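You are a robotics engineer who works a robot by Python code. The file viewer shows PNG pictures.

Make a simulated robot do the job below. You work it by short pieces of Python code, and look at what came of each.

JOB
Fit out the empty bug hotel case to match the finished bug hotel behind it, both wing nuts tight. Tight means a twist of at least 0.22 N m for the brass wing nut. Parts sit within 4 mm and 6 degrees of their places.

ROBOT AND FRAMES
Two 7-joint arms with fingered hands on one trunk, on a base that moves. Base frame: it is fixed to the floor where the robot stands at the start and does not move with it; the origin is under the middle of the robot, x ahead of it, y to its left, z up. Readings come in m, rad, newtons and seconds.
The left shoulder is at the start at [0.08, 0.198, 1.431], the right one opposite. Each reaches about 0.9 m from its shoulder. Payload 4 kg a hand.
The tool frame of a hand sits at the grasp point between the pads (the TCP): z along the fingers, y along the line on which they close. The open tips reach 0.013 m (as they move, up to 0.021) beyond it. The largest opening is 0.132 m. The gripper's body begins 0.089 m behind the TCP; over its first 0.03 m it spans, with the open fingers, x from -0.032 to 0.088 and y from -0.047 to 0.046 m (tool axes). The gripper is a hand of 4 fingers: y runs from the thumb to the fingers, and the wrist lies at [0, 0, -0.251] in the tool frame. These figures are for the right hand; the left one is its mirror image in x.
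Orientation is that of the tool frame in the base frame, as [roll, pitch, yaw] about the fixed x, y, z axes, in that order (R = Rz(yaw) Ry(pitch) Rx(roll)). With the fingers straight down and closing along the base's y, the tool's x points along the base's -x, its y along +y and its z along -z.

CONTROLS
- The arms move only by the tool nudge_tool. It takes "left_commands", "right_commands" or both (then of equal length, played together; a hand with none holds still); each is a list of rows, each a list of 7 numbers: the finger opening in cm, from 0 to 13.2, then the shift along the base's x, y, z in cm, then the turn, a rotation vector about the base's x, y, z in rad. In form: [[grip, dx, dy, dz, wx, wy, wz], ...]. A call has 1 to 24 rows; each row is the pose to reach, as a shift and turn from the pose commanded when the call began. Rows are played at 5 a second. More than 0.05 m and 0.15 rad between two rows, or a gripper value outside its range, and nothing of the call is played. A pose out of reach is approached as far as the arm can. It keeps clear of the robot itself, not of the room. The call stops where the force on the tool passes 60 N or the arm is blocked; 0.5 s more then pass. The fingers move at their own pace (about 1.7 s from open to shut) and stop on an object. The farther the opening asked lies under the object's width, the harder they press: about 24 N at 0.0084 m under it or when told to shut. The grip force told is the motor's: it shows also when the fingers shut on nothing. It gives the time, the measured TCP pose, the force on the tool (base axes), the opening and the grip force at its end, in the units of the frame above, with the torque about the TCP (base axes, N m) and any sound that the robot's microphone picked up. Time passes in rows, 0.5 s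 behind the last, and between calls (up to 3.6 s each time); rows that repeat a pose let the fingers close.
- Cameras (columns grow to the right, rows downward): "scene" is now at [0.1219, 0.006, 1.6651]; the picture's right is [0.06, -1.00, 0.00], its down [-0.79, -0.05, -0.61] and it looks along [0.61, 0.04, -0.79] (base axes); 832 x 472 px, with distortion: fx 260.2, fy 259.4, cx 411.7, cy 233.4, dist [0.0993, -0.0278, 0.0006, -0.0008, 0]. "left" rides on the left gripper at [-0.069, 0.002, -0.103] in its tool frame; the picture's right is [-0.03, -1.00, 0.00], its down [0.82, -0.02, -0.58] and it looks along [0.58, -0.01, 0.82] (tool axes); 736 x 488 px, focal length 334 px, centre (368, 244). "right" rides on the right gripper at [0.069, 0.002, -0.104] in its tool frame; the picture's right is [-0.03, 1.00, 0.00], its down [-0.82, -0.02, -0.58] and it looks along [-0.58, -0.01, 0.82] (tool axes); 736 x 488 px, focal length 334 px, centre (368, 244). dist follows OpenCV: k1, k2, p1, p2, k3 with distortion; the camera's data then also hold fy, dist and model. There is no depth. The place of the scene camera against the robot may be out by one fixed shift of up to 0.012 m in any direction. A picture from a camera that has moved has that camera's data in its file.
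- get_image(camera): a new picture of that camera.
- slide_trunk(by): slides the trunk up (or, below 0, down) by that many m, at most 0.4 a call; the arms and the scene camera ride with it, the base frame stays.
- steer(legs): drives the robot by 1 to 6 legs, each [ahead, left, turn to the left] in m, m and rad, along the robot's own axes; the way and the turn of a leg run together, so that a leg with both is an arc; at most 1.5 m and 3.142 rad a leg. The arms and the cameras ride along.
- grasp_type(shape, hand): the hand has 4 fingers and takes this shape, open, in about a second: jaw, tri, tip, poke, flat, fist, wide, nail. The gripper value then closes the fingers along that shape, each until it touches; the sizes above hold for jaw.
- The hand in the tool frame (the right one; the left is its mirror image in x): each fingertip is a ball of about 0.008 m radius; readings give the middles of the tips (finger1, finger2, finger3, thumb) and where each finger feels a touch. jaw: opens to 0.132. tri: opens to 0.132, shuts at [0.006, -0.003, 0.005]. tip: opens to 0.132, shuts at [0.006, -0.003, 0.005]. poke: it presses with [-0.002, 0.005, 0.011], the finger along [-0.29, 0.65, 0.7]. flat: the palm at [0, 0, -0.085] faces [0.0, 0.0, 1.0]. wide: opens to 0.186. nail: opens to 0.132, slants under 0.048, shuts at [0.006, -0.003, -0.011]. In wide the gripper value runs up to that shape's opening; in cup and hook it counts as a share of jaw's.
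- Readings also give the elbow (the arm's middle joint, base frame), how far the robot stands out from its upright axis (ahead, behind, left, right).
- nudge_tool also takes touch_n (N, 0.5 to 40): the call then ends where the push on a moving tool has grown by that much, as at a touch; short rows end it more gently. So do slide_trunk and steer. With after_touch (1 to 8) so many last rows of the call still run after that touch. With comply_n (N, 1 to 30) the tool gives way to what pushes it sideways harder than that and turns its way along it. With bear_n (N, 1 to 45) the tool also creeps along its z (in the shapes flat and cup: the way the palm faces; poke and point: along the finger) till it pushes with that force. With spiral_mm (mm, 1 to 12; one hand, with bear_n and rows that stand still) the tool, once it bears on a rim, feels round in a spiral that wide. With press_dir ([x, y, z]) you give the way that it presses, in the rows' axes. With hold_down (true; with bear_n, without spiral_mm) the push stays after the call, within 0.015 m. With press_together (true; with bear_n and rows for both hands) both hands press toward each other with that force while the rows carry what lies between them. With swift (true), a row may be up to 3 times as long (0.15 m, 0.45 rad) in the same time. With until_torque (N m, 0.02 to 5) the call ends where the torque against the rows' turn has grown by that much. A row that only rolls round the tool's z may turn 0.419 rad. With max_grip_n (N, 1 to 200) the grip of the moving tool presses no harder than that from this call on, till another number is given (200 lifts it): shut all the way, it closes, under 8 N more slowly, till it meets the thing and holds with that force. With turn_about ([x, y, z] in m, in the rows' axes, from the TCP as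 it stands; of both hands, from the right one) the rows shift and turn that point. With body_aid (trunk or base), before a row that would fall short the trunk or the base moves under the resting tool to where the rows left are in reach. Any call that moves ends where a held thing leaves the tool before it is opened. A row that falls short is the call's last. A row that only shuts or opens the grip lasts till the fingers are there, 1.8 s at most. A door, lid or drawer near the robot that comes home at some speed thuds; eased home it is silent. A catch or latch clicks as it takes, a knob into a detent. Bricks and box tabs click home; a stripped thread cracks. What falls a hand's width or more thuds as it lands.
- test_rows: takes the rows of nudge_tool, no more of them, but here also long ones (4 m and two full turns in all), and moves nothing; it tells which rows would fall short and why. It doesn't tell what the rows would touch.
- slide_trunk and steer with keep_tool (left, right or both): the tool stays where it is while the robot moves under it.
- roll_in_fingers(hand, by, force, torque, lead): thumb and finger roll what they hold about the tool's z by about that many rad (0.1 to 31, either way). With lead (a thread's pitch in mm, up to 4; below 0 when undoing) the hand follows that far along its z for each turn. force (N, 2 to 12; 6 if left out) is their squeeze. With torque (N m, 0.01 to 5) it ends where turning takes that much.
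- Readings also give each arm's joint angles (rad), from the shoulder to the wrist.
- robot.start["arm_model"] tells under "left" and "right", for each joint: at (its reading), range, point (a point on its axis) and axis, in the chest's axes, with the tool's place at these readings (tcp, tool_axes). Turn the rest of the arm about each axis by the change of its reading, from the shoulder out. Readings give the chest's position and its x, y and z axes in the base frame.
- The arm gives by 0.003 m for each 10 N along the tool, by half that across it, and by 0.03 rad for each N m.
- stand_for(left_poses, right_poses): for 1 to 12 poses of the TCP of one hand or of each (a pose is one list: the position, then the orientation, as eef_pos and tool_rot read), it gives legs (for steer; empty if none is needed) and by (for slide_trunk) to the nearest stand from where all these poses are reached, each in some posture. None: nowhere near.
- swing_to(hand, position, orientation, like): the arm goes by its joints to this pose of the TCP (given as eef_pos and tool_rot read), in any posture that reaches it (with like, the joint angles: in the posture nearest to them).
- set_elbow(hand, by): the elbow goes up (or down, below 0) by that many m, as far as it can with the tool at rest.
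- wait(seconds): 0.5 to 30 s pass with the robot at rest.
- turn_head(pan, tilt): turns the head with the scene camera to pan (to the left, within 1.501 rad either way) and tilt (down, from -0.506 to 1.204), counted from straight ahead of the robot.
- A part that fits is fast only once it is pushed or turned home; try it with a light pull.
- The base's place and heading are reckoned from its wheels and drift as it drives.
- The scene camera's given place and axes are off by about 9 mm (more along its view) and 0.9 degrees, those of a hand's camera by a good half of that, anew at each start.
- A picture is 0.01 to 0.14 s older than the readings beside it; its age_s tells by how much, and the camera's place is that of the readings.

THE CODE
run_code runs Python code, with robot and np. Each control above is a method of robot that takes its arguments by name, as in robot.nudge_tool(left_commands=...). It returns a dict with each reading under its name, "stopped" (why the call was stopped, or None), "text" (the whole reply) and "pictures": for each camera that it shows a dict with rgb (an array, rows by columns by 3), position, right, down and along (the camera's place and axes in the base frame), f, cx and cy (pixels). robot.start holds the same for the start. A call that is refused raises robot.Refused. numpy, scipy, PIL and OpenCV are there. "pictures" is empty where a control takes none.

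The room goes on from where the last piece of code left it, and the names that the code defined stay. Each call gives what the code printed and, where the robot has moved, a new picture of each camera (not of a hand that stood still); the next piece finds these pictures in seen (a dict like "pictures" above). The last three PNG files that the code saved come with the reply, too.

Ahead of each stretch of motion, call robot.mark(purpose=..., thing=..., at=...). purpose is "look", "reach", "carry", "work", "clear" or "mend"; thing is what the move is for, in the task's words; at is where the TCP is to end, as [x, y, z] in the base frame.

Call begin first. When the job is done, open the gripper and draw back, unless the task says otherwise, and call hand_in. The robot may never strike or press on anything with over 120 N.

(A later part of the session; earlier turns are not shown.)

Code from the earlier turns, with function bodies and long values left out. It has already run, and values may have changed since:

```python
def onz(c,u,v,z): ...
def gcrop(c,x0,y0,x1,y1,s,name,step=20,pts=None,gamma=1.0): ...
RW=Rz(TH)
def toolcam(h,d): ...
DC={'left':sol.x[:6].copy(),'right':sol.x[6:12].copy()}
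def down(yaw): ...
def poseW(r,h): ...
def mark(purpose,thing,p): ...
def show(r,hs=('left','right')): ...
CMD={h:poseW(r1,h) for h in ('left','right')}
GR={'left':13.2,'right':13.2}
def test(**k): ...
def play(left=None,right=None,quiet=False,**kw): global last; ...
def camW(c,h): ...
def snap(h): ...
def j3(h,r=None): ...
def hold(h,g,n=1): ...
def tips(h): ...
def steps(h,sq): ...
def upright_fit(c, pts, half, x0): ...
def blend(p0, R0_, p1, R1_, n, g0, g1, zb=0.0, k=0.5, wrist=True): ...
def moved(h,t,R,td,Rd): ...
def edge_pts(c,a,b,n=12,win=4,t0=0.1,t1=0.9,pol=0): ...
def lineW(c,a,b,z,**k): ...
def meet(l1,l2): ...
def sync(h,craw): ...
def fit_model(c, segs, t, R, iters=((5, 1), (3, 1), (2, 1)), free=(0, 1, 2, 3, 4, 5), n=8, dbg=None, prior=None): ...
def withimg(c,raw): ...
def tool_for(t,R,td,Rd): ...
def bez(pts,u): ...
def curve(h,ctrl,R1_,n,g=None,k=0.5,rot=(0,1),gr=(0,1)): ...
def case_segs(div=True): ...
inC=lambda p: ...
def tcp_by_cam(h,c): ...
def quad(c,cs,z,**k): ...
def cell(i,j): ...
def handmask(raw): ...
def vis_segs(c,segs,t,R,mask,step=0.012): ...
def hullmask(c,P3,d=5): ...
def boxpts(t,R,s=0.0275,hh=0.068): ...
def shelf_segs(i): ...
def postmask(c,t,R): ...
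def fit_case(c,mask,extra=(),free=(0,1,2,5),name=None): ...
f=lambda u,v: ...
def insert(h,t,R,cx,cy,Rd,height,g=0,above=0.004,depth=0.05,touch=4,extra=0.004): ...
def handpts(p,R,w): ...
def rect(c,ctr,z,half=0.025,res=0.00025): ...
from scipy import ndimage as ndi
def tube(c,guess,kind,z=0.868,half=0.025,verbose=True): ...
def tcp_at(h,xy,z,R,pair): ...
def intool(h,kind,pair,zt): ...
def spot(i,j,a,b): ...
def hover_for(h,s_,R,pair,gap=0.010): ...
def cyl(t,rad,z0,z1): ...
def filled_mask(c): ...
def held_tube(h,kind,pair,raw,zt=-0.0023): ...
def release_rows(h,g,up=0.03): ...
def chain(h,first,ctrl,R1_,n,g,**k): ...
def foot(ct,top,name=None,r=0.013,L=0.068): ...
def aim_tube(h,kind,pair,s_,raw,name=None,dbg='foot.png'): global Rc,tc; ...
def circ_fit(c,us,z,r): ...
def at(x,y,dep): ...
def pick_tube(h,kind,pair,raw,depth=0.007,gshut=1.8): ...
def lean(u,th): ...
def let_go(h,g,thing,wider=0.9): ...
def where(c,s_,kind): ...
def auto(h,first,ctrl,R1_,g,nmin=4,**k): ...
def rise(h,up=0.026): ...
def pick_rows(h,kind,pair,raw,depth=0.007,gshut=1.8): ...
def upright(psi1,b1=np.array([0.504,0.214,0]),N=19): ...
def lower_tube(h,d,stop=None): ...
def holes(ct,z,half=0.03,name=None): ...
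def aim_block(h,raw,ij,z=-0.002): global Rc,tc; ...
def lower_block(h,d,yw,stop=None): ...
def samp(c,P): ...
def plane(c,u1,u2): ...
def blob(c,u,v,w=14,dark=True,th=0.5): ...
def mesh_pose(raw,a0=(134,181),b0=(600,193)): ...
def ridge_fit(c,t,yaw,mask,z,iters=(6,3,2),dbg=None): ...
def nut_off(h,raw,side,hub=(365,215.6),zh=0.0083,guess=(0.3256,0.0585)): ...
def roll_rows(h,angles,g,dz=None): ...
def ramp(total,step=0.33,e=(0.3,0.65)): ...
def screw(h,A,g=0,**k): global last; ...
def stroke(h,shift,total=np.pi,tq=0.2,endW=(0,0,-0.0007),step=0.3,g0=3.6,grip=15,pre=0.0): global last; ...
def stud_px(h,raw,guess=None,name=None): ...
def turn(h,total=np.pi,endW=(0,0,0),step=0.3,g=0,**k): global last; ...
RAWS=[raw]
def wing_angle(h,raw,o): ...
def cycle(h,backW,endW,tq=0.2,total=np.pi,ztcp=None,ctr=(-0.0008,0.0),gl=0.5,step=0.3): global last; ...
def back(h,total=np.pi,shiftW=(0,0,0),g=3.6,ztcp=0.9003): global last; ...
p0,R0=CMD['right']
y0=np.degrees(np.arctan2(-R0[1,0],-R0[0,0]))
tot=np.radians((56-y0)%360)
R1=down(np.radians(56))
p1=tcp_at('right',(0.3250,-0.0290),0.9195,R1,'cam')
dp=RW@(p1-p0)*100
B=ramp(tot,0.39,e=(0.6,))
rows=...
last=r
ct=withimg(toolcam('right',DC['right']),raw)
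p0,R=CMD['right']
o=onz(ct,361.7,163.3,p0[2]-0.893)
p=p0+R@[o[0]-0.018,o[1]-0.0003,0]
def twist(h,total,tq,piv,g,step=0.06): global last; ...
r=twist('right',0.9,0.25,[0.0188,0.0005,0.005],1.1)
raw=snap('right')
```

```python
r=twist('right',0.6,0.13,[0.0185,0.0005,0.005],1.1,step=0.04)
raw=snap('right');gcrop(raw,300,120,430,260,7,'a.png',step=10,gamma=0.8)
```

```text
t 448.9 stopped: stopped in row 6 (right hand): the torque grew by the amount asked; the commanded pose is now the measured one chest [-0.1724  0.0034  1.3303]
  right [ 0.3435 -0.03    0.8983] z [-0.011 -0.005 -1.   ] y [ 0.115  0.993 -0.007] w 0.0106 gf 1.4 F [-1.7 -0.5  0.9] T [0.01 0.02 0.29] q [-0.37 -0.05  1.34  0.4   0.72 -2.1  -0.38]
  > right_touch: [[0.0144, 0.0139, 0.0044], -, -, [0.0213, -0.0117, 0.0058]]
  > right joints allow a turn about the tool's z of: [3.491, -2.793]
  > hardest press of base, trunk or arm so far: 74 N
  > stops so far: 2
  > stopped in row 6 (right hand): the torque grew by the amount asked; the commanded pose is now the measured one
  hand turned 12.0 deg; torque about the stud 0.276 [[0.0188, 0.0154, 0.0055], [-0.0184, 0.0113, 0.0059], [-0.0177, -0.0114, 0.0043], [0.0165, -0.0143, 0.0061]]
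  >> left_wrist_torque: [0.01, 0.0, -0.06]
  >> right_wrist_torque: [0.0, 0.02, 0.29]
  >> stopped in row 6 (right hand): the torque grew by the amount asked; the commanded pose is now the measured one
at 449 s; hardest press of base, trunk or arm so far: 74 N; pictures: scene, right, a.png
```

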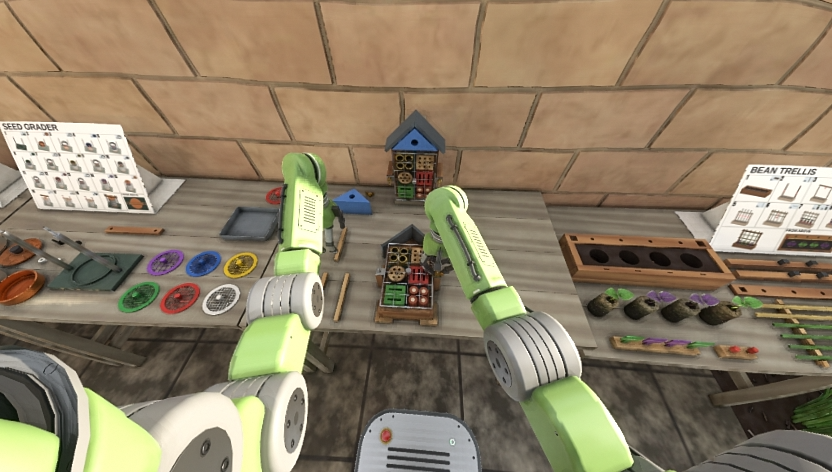

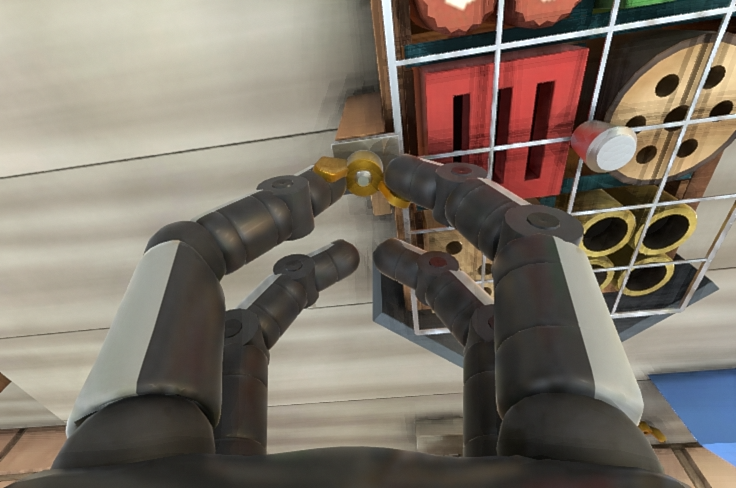

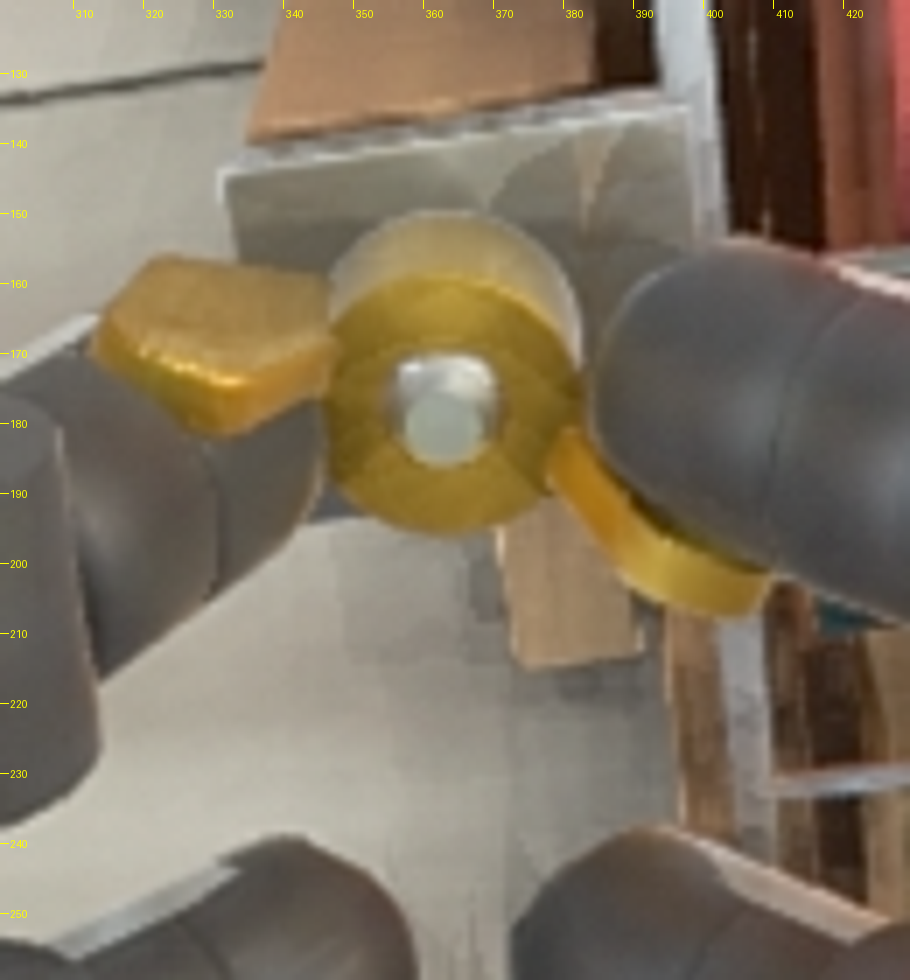

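```python
mark('clear','right wing nut',(0.32,-0.27,0.93))
p,R=CMD['right']
r=play(right=[(p,R,2.6),(p+[0,0,0.008],R,2.6),(p+[0,0,0.026],R,2.6)])
print(r.get('right_touch'))
raw=snap('right');gcrop(raw,200,80,540,380,3,'a.png',step=20,gamma=0.8)
sc=robot.get_image(camera='scene')['pictures']['scene'];gcrop(sc,150,0,700,400,2,'b.png',step=50)
```

```text
  right off mm [-1.6 -1.1  0.4] mrad [ 1.7 -2.2 -9. ]
t 450.6 stopped: None chest [-0.1724  0.0033  1.3303]
  right [ 0.3419 -0.0311  0.9247] z [-0.009 -0.004 -1.   ] y [ 0.124  0.992 -0.005] w 0.0252 gf 0.1 F [0.5 0.2 0.6] T [ 0.   -0.02 -0.04] q [-0.37 -0.06  1.41  0.38  0.76 -2.17 -0.33]
  > right joints allow a turn about the tool's z of: [3.316, -3.142]
  > hardest press of base, trunk or arm so far: 74 N
  > stops so far: 2
None
at 451 s; hardest press of base, trunk or arm so far: 74 N; pictures: scene, right, a.png, b.png
```

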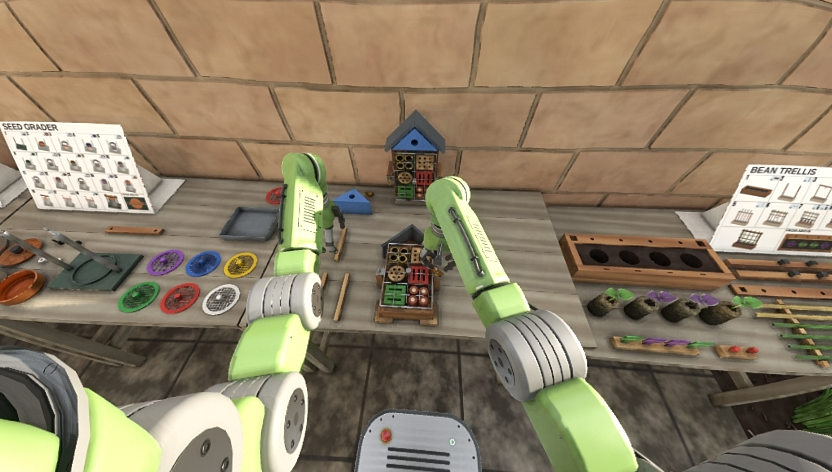

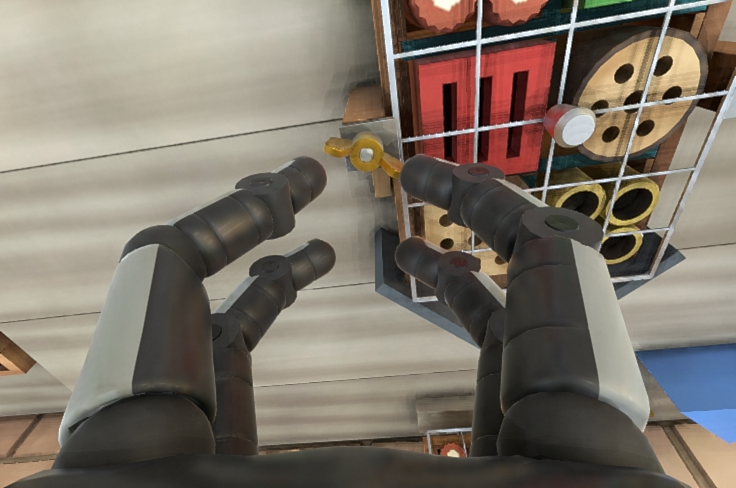

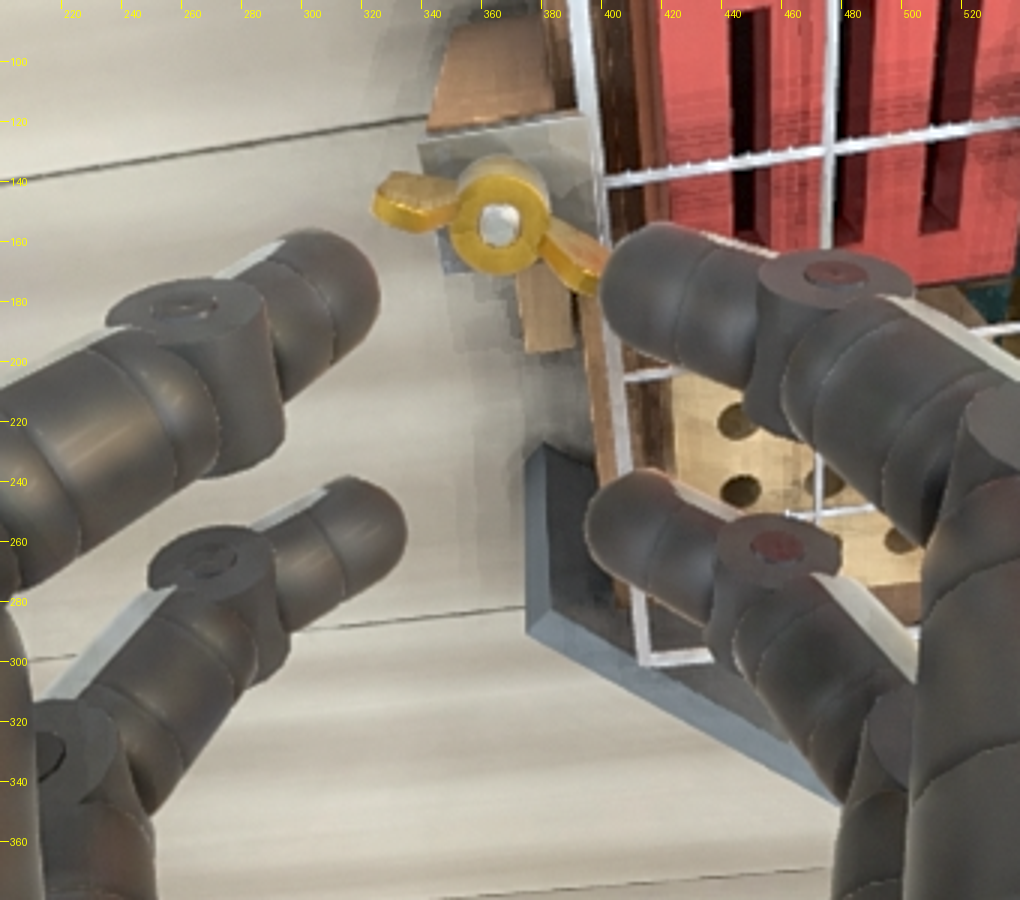

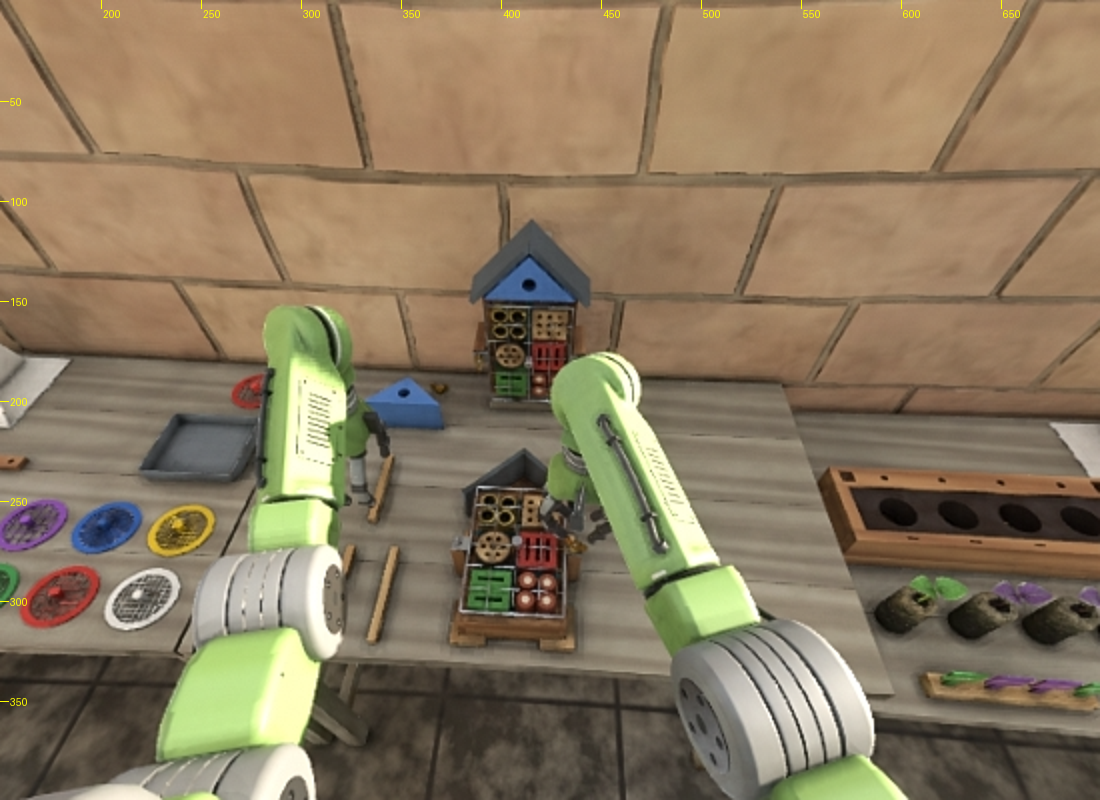

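```python
mark('clear','right wing nut',(0.31,-0.25,0.95))
sq=auto('right',[],[(0.342,-0.06,0.955),(0.31,-0.25,0.95)],down(0.0),2.6,nmin=7)
print(len(sq),steps('right',sq));test(right=sq)
r=play(right=sq);print(j3('right'),j3('left'))
print(r['robot x, y, heading'],r['stands out'])
```

```text
8 (np.float64(4.33), np.float64(0.02))
every row is in reach
right fingertips at the last pose, as now bent (base frame): [[0.739, -0.071, 0.945], [0.773, -0.062, 0.944], [0.785, -0.101, 0.944], [0.749, -0.111, 0.945]]
--
  right off mm [ 2.3 -3.4  2.2] mrad [ 1.6 -7.  -7.4]
t 452.7 stopped: None chest [-0.1725  0.0014  1.3293]
  right [ 0.3123 -0.2534  0.9522] z [ 0.007  0.002 -1.   ] y [0.007 1.    0.002] w 0.0254 gf 0.0 F [ 0.  -0.5 -0.6] T [0.02 0.01 0.  ] q [ 0.13 -0.39  1.64  0.6   0.86 -2.33 -0.84]
  > right joints allow a turn about the tool's z of: [3.84, -2.443]
  > hardest press of base, trunk or arm so far: 74 N
  > stops so far: 2
[ 0.0147 -0.1893 -0.1549] [ 0.1268  0.2067 -0.1602]
[0.215, 0.0165, 0.279] [0.668, 0.275, 0.393, 0.314]
at 453 s; hardest press of base, trunk or arm so far: 74 N; pictures: scene, right
```

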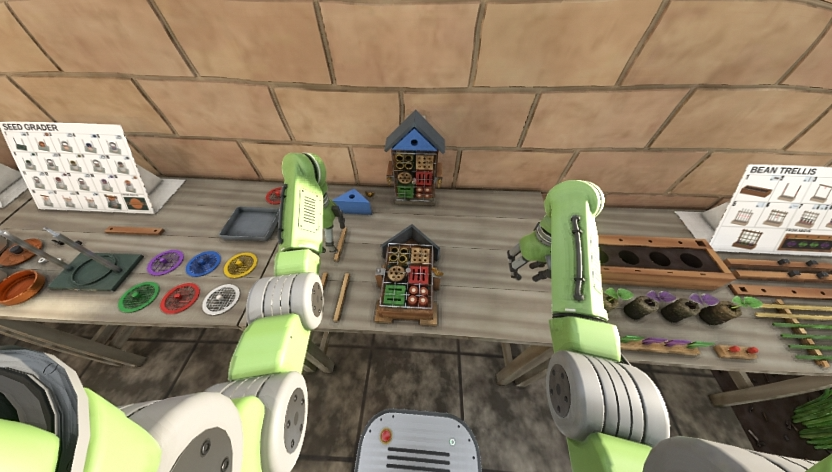

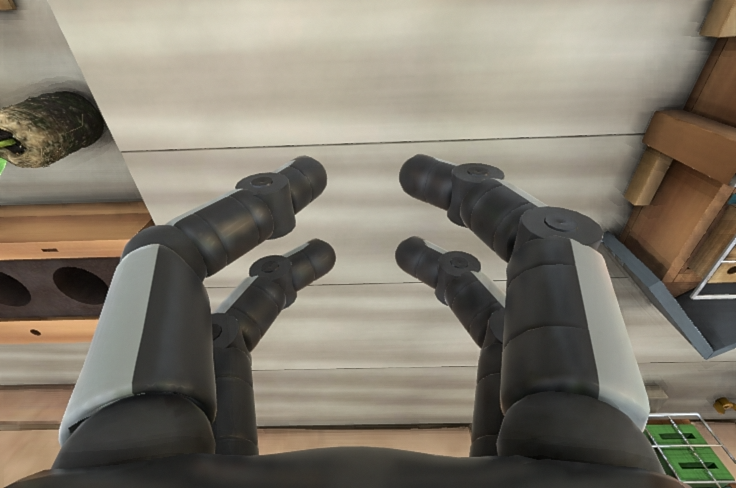

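```python
SCB=seen['scene'];rawL_B=snap('left')
mark('reach','gable',(0.655,0.295,0.915))
r=robot.steer(legs=[[0.235,0,0]]);last=r
for h in ('left','right'): CMD[h]=poseW(r,h)
show(r);print(r['robot x, y, heading'])
```

```text
t 455.4 stopped: None chest [0.064  0.0023 1.3293]
  left [0.6569 0.2948 0.9135] z [ 0.002 -0.003 -1.   ] y [-1.     0.    -0.002] w 0.0777 gf 0.1 F [ 0.4 -0.5  0.2] T [0.02 0.   0.01] q [ 0.19  0.3   0.83  0.68  2.32  2.27 -1.01]
  right [ 0.5493 -0.2543  0.9519] z [ 0.005 -0.002 -1.   ] y [ 0.006  1.    -0.002] w 0.0254 gf 0.0 F [-0.7 -0.3  0.2] T [ 0.01 -0.02 -0.01] q [ 0.13 -0.4   1.64  0.6   0.86 -2.33 -0.84]
  > hardest press of base, trunk or arm so far: 74 N
  > stops so far: 2
[0.4508, 0.0848, 0.283]
at 455 s; hardest press of base, trunk or arm so far: 74 N; pictures: scene, right, left
```

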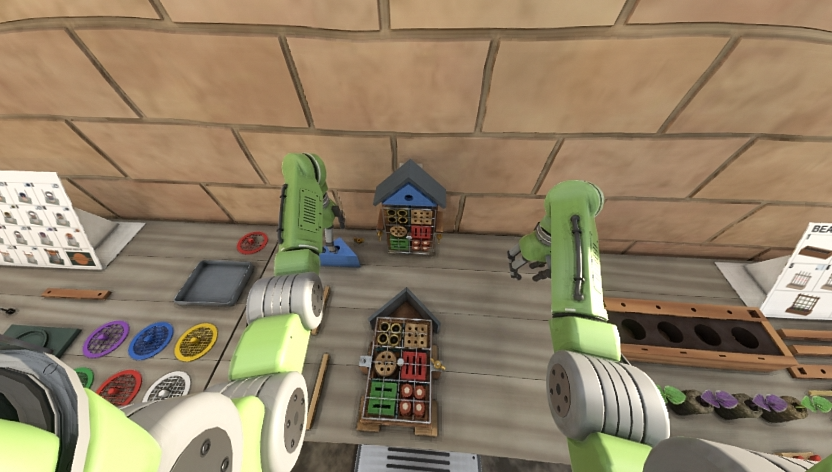

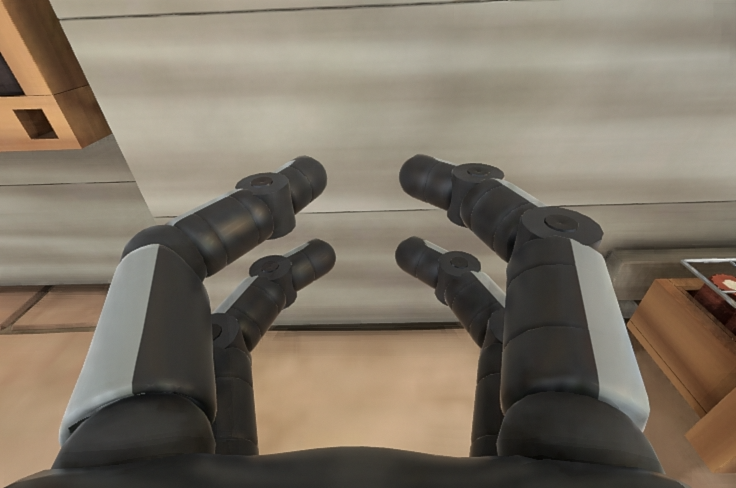

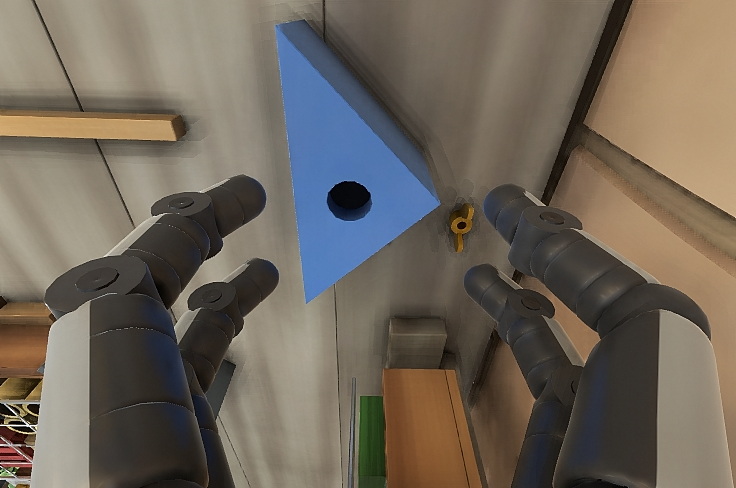

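```python
rawG=snap('left');cG=camW(rawG,'left');print(tcp_by_cam('left',cG)[0],poseW(last,'left')[0])
gcrop(rawG,250,0,500,320,4,'a.png',step=20,gamma=0.8)
gcrop(rawL_B,0,0,736,488,2,'b.png',step=50,gamma=0.8)
sc=robot.get_image(camera='scene')['pictures']['scene'];gcrop(sc,300,140,480,445,4,'c.png',step=20,gamma=0.8)
for z in (0.84,0.85,0.86,0.868):
    P=[onz(cG,u,v,z) for u,v in ((276,25),(440,204),(306,303),(349,200))];print(z,np.round(P,4)[:,:2].tolist(),np.linalg.norm(P[0]-P[2]).round(4))
print(onz(cG,303,19,0.8),onz(cG,461,226,0.809))
```

```text
[0.6576 0.2948 0.9143] [0.6569 0.2948 0.9135]
0.84 [[0.6142, 0.3609], [0.6987, 0.2756], [0.6139, 0.1917], [0.6454, 0.2767]] 0.1692
0.85 [[0.6164, 0.3613], [0.6961, 0.281], [0.6162, 0.2019], [0.6459, 0.282]] 0.1594
0.86 [[0.6187, 0.3618], [0.6934, 0.2864], [0.6185, 0.2122], [0.6464, 0.2873]] 0.1496
0.868 [[0.6206, 0.3621], [0.6914, 0.2907], [0.6204, 0.2204], [0.6468, 0.2916]] 0.1417
[0.6196 0.3622 0.8   ] [0.7247 0.2414 0.809 ]
at 455 s; hardest press of base, trunk or arm so far: 74 N; pictures: a.png, b.png, c.png
```

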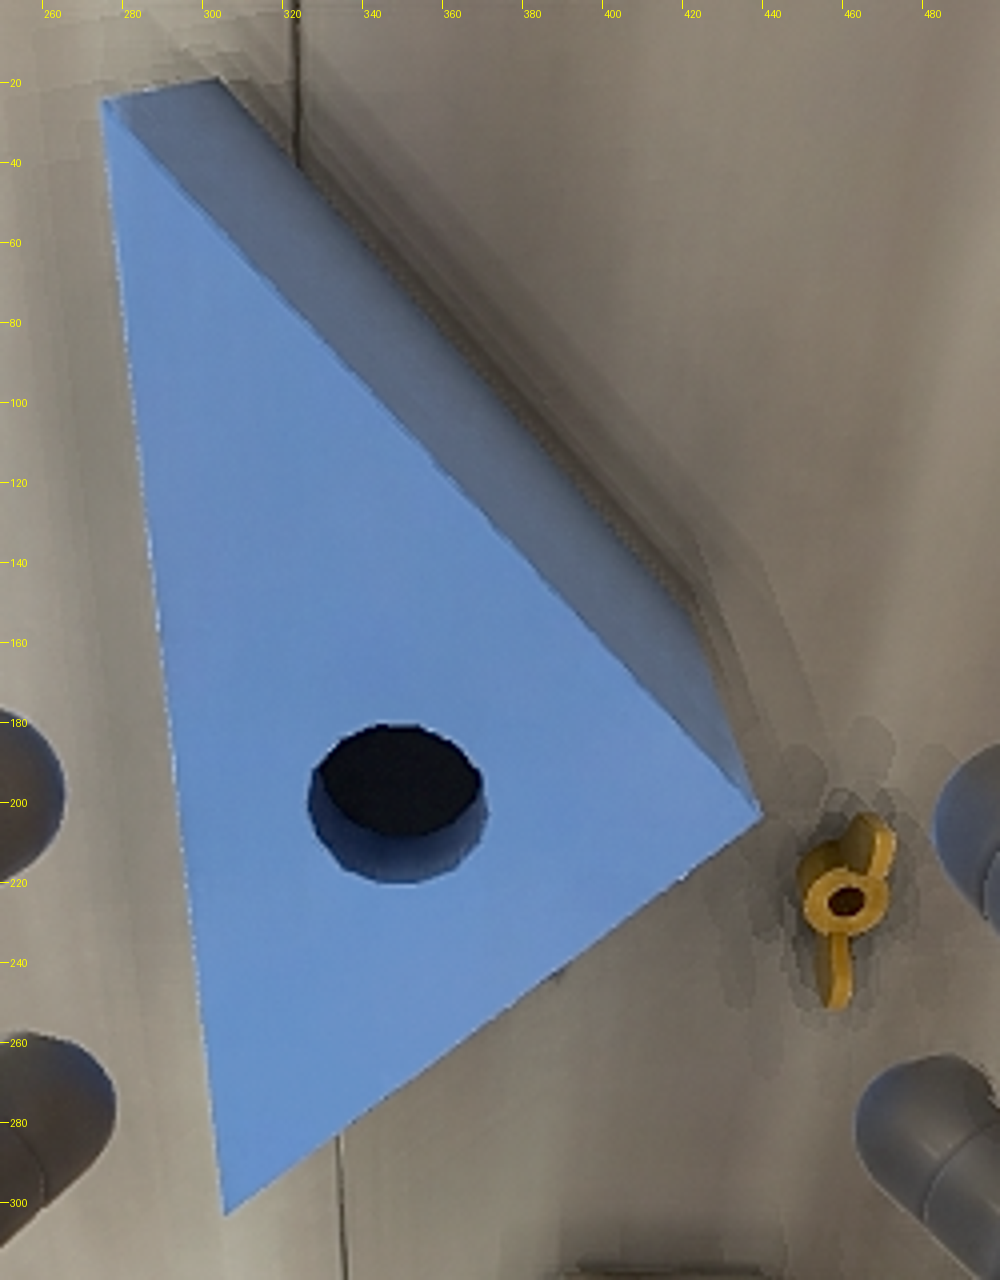

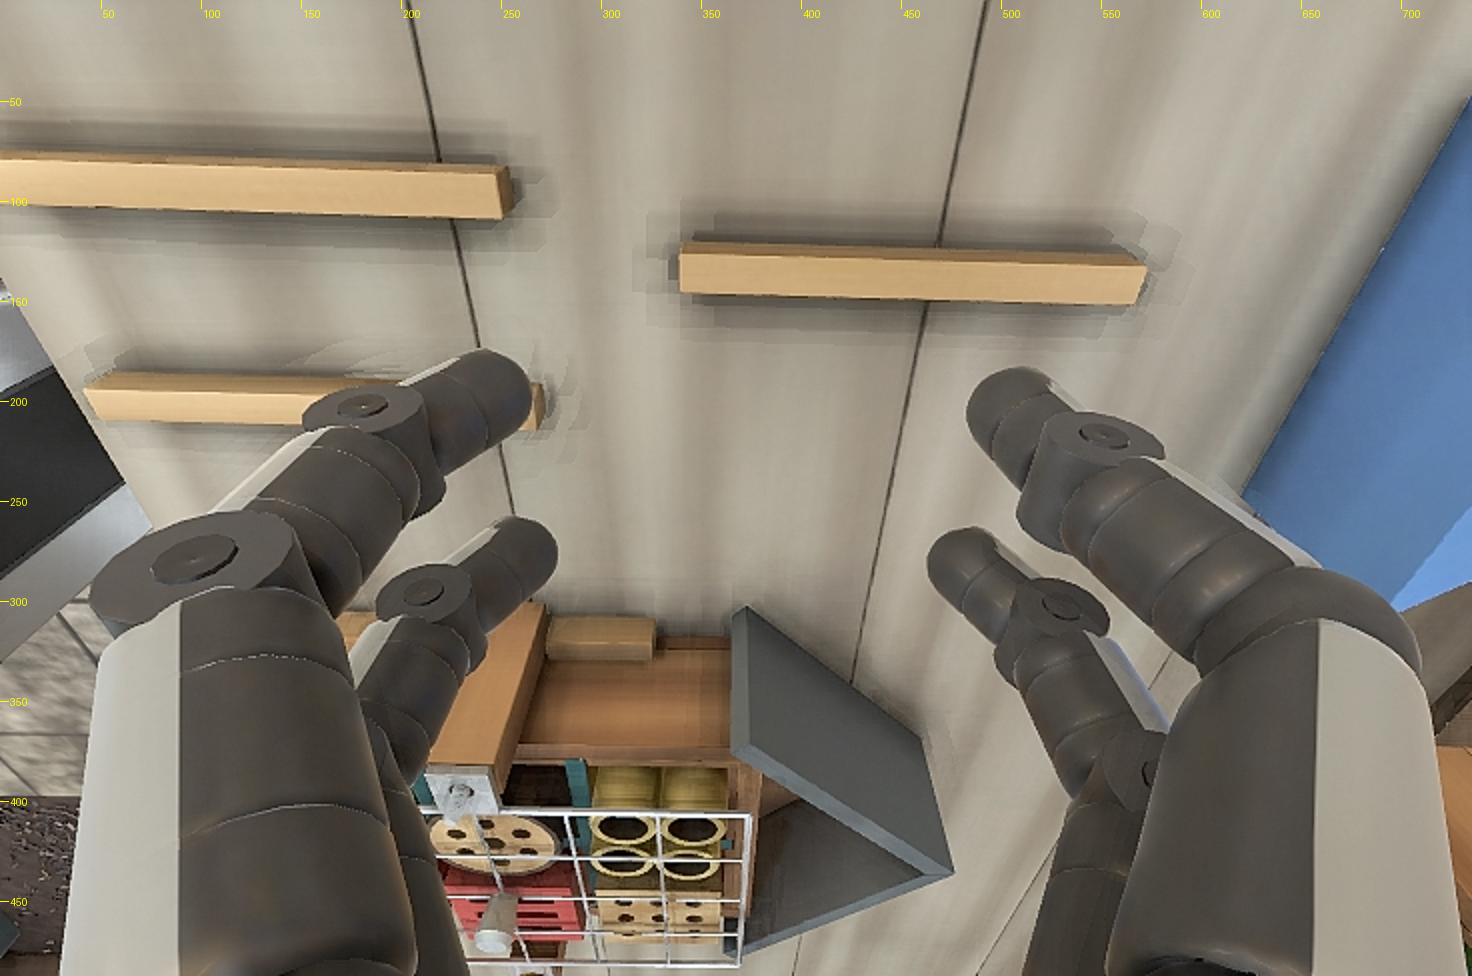

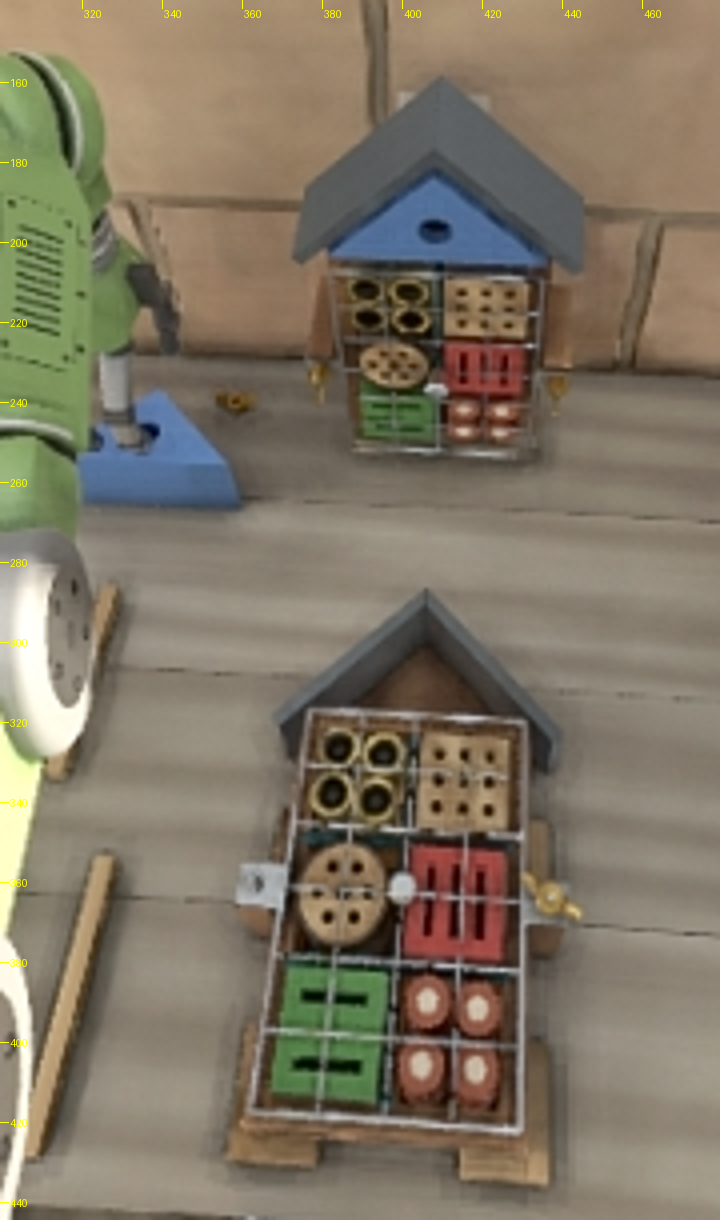

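```python
def line_px(c,a,b,n=14,win=3):
    P=np.array(edge_pts(c,np.array(a,float),np.array(b,float),n=n,win=win));m=P.mean(0);d=np.linalg.svd(P-m)[2][0];e=(P-m)@[-d[1],d[0]];k=abs(e)<max(0.6,2*np.median(abs(e)));P=P[k];m=P.mean(0);d=np.linalg.svd(P-m)[2][0];return m,d
def isect(l1,l2):
    s=np.linalg.solve(np.c_[l1[1],-l2[1]],l2[0]-l1[0]);return l1[0]+s[0]*l1[1]
A,B,C=(275,24),(440,204),(306,303)
lAB,lBC,lCA=line_px(cG,A,B),line_px(cG,B,C),line_px(cG,C,A);pa,pb,pc=isect(lCA,lAB),isect(lAB,lBC),isect(lBC,lCA);print(pa,pb,pc)
lb=line_px(cG,(304,19),(423,149));lv=line_px(cG,(424,150),(440,204),win=2);pbb=isect(lb,lv);print(pbb,onz(cG,*pbb,0.8),onz(cG,*lb[0],0.8))
for z in (0.864,0.866,0.868,0.870):
    P=[onz(cG,*p,z) for p in (pa,pb,pc)];q=onz(cG,*lb[0],0.8);d=(P[1]-P[0])/np.linalg.norm(P[1]-P[0]);print(z,np.round(P,4)[:,:2].tolist(),np.linalg.norm(P[0]-P[2]).round(4),'foot off',np.cross(d[:2],(q-P[0])[:2]).round(4))
print('nut',onz(cG,461,224.7,0.809),onz(cG,470,208,0.821),onz(cG,459,249,0.821))
```

```text
[273.4696  23.0745] [440.0687 203.7335] [305.659  304.0492]
[422.0124 147.0778] [0.691  0.2953 0.8   ] [0.6519 0.3306 0.8   ]
0.864 [[0.6188, 0.3625], [0.6924, 0.2887], [0.6191, 0.2154]] 0.1472 foot off 0.001
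0.866 [[0.6193, 0.3626], [0.6919, 0.2897], [0.6196, 0.2174]] 0.1452 foot off 0.0006
0.868 [[0.6197, 0.3627], [0.6914, 0.2908], [0.6201, 0.2195]] 0.1432 foot off 0.0002
0.87 [[0.6202, 0.3628], [0.6908, 0.2919], [0.6205, 0.2215]] 0.1412 foot off -0.0002
nut [0.7245 0.2425 0.809 ] [0.7237 0.2629 0.821 ] [0.7228 0.2296 0.821 ]
at 455 s; hardest press of base, trunk or arm so far: 74 N; pictures: none, as the robot has not moved
```

```python
pg=np.array([0.6477,0.2912,0.8675]);Rg=down(np.radians(90.0))
mark('reach','gable',pg)
sq=curve('left',[(0.6477,0.2912,0.905),pg],Rg,6,7.8)
r=play(left=sq,touch_n=5)
raw=snap('left');gcrop(raw,180,0,560,400,2,'a.png',step=20,gamma=0.8)
if not r['stopped']:
    r=play(left=hold('left',4.0,2),max_grip_n=15);print(r.get('left_touch'),r['left_fingertips'])
```

```text
left off mm [-1.4  2.1  0.5] mrad [-4.  -1.6 -0.2]
t 457.7 stopped: None chest [0.0635 0.0007 1.3299]
  left [0.6463 0.2933 0.868 ] z [ 0.002 -0.004 -1.   ] y [-1.     0.    -0.002] w 0.0777 gf 0.0 F [-0.2 -0.5 -0.5] T [-0.02 -0.02 -0.03] q [ 0.19  0.26  0.74  0.73  2.4   2.14 -0.93]
  > left joints allow a turn about the tool's z of: [2.094, -4.014]
  > hardest press of base, trunk or arm so far: 74 N
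  > stops so far: 2
  left off mm [-1.3  2.2  0. ] mrad [-3.  -1.6 -0.2]
t 459.1 stopped: None chest [0.0637 0.0007 1.3299]
  left [0.6464 0.2934 0.8675] z [ 0.002 -0.003 -1.   ] y [-1.     0.    -0.002] w 0.0507 gf 15.3 F [-0.6 -0.   0.8] T [ 0.01 -0.   -0.02] q [ 0.19  0.26  0.74  0.73  2.4   2.14 -0.93]
  > left_mean force: [-0.06, -0.08, 0.12]
  > left_touch: [[-0.0181, 0.0279, 0.0056], [0.0182, 0.0278, 0.0055], [0.0151, -0.0302, 0.0053], [-0.0161, -0.0279, 0.0051]]
  > right_mean force: [-0.19, 0.1, -0.02]
  > left joints allow a turn about the tool's z of: [2.094, -4.014]
  > hardest press of base, trunk or arm so far: 74 N
  > stops so far: 2
[[-0.0181, 0.0279, 0.0056], [0.0182, 0.0278, 0.0055], [0.0151, -0.0302, 0.0053], [-0.0161, -0.0279, 0.0051]] [[-0.0178, 0.0327, 0.0045], [0.0184, 0.0332, 0.0048], [0.0183, -0.0334, 0.0049], [-0.0187, -0.0326, 0.0052]]
at 459 s; hardest press of base, trunk or arm so far: 74 N; pictures: scene, left, a.png
```

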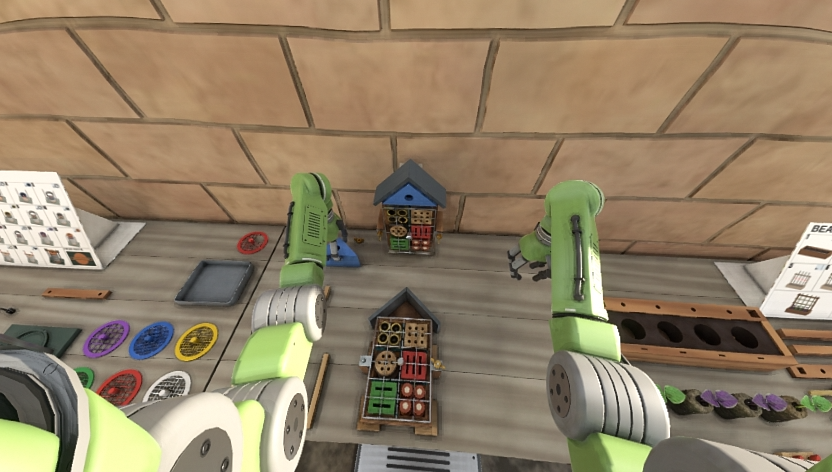

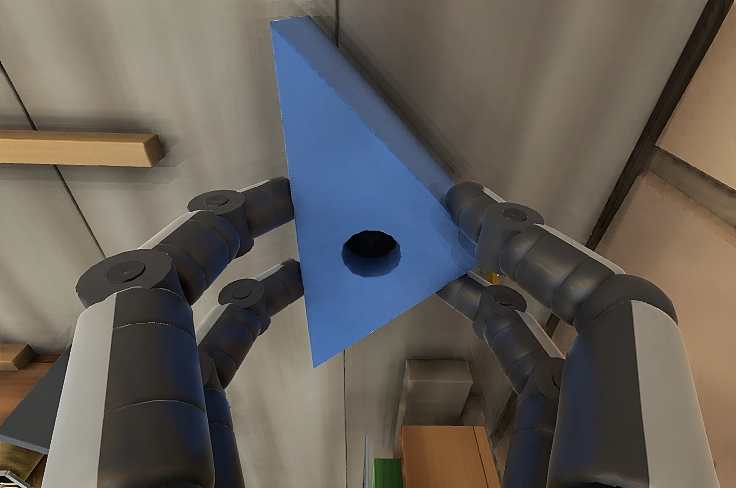

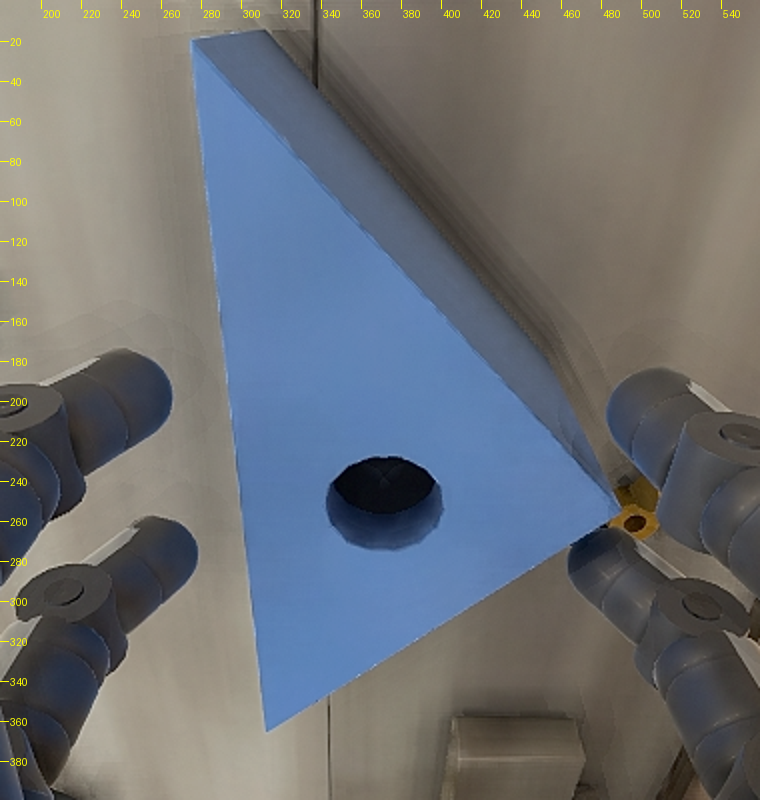

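```python
rawG2=snap('left');RAWS.append(rawG2)
pH=np.array([0.4635,0.0545,0.958])
mark('carry','gable',(0.464,0.055,0.898))
p0,R0=CMD['left'];first=[(p0+[0,0,0.005],R0,4.0),(p0+[0,0,0.015],R0,4.0),(p0+[0,0,0.033],R0,4.0)]
sq=chain('left',first,[(0.64,0.292,0.975),(0.49,0.29,0.98),(0.4635,0.13,0.975),pH],Rg,15,4.0,k=0.4)
print(steps('left',sq));test(left=sq)
r=play(left=sq);print(r.get('left_touch'),j3('left'))
```

```text
(np.float64(3.69), np.float64(0.0))
every row is in reach
left fingertips at the last pose, as now bent (base frame): [[0.785, 0.258, 0.954], [0.795, 0.224, 0.954], [0.858, 0.242, 0.954], [0.847, 0.278, 0.954]]
--
  left off mm [0.2 0.4 0.9] mrad [-3.  -3.6 -0.2]
t 463.8 stopped: None chest [0.0625 0.0005 1.3338]
  left [0.4637 0.0549 0.9589] z [ 0.004 -0.003 -1.   ] y [-1.     0.    -0.004] w 0.0506 gf 15.0 F [-0.2  0.4 -1.5] T [0.02 0.01 0.03] q [-0.41 -0.56  1.41  1.18  1.96  2.74 -0.77]
  > left_touch: [[-0.0182, 0.0283, 0.0049], [0.0173, 0.0276, 0.0053], [0.015, -0.0302, 0.0047], [-0.0154, -0.0293, 0.0036]]
  > left joints allow a turn about the tool's z of: [2.443, -3.84]
  > hardest press of base, trunk or arm so far: 74 N
  > stops so far: 2
[[-0.0182, 0.0283, 0.0049], [0.0173, 0.0276, 0.0053], [0.015, -0.0302, 0.0047], [-0.0154, -0.0293, 0.0036]] [-0.0036  0.2333 -0.1417]
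at 464 s; hardest press of base, trunk or arm so far: 74 N; pictures: scene, left
```

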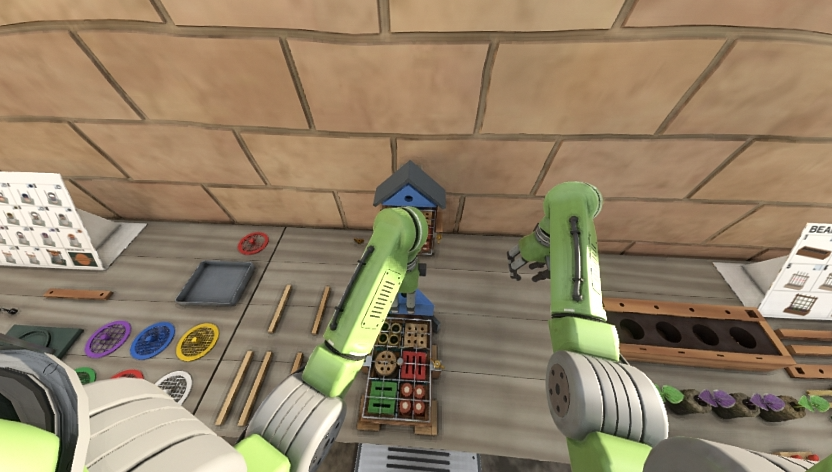

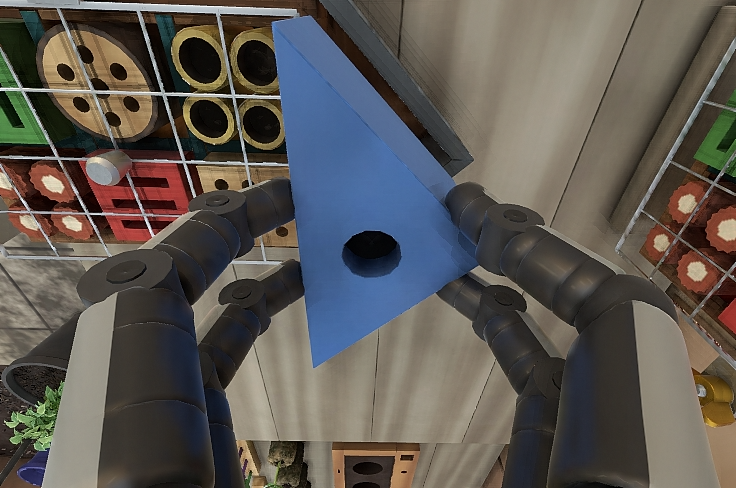

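```python
raw=snap('left');RAWS.append(raw);c=camW(raw,'left');pt,Rt=tcp_by_cam('left',c);print(pt,Rt[:,2])
gcrop(raw,250,0,500,220,5,'a.png',step=20,gamma=0.6)
m=handmask(c)|(ndi.binary_dilation((raw['rgb'][...,2].astype(int)-raw['rgb'][...,0])>35,iterations=4))
x=ridge_fit(c,[0.3256,0.055],0,m,0.878,iters=(8,4,2),dbg='b.png')
A,B,C=(271,22),(479,265),(313,368)
lAB,lBC,lCA=line_px(c,A,(440,215)),line_px(c,(440,290),C),line_px(c,C,A,win=2);pa,pb,pc=isect(lCA,lAB),isect(lAB,lBC),isect(lBC,lCA);print(pa,pb,pc)
c2=camW(rawG2,'left');p2,R2=tcp_by_cam('left',c2);G=[R2.T@(onz(c2,*p,0.8685)-p2) for p in (pa,pb,pc)];foot=R2.T@(onz(c2,310,16,0.80)-p2)
print('in tool',np.round(G,4),foot);print('in W',np.round([pt+Rt@g for g in G+[foot]],4))
```

```text
[0.4618 0.0559 0.96  ] [ 0.0019 -0.0007 -1.    ]
  wires: 93/107 inliers rms 0.37 [0.3213 0.0558] yaw 0.11 z 0.8784
[270.2763  20.0131] [483.677  261.1274] [312.8132 368.385 ]
in tool [[-0.0704  0.0275 -0.001 ]
 [ 0.0022 -0.0414 -0.0008]
 [ 0.071   0.0266 -0.0007]] [-0.07    0.0277  0.0675]
in W [[ 0.4343  0.1263  0.9609]
 [ 0.5032  0.0537  0.9608]
 [ 0.4352 -0.0151  0.9607]
 [ 0.4342  0.1259  0.8924]]
at 464 s; hardest press of base, trunk or arm so far: 74 N; pictures: a.png, b.png
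```

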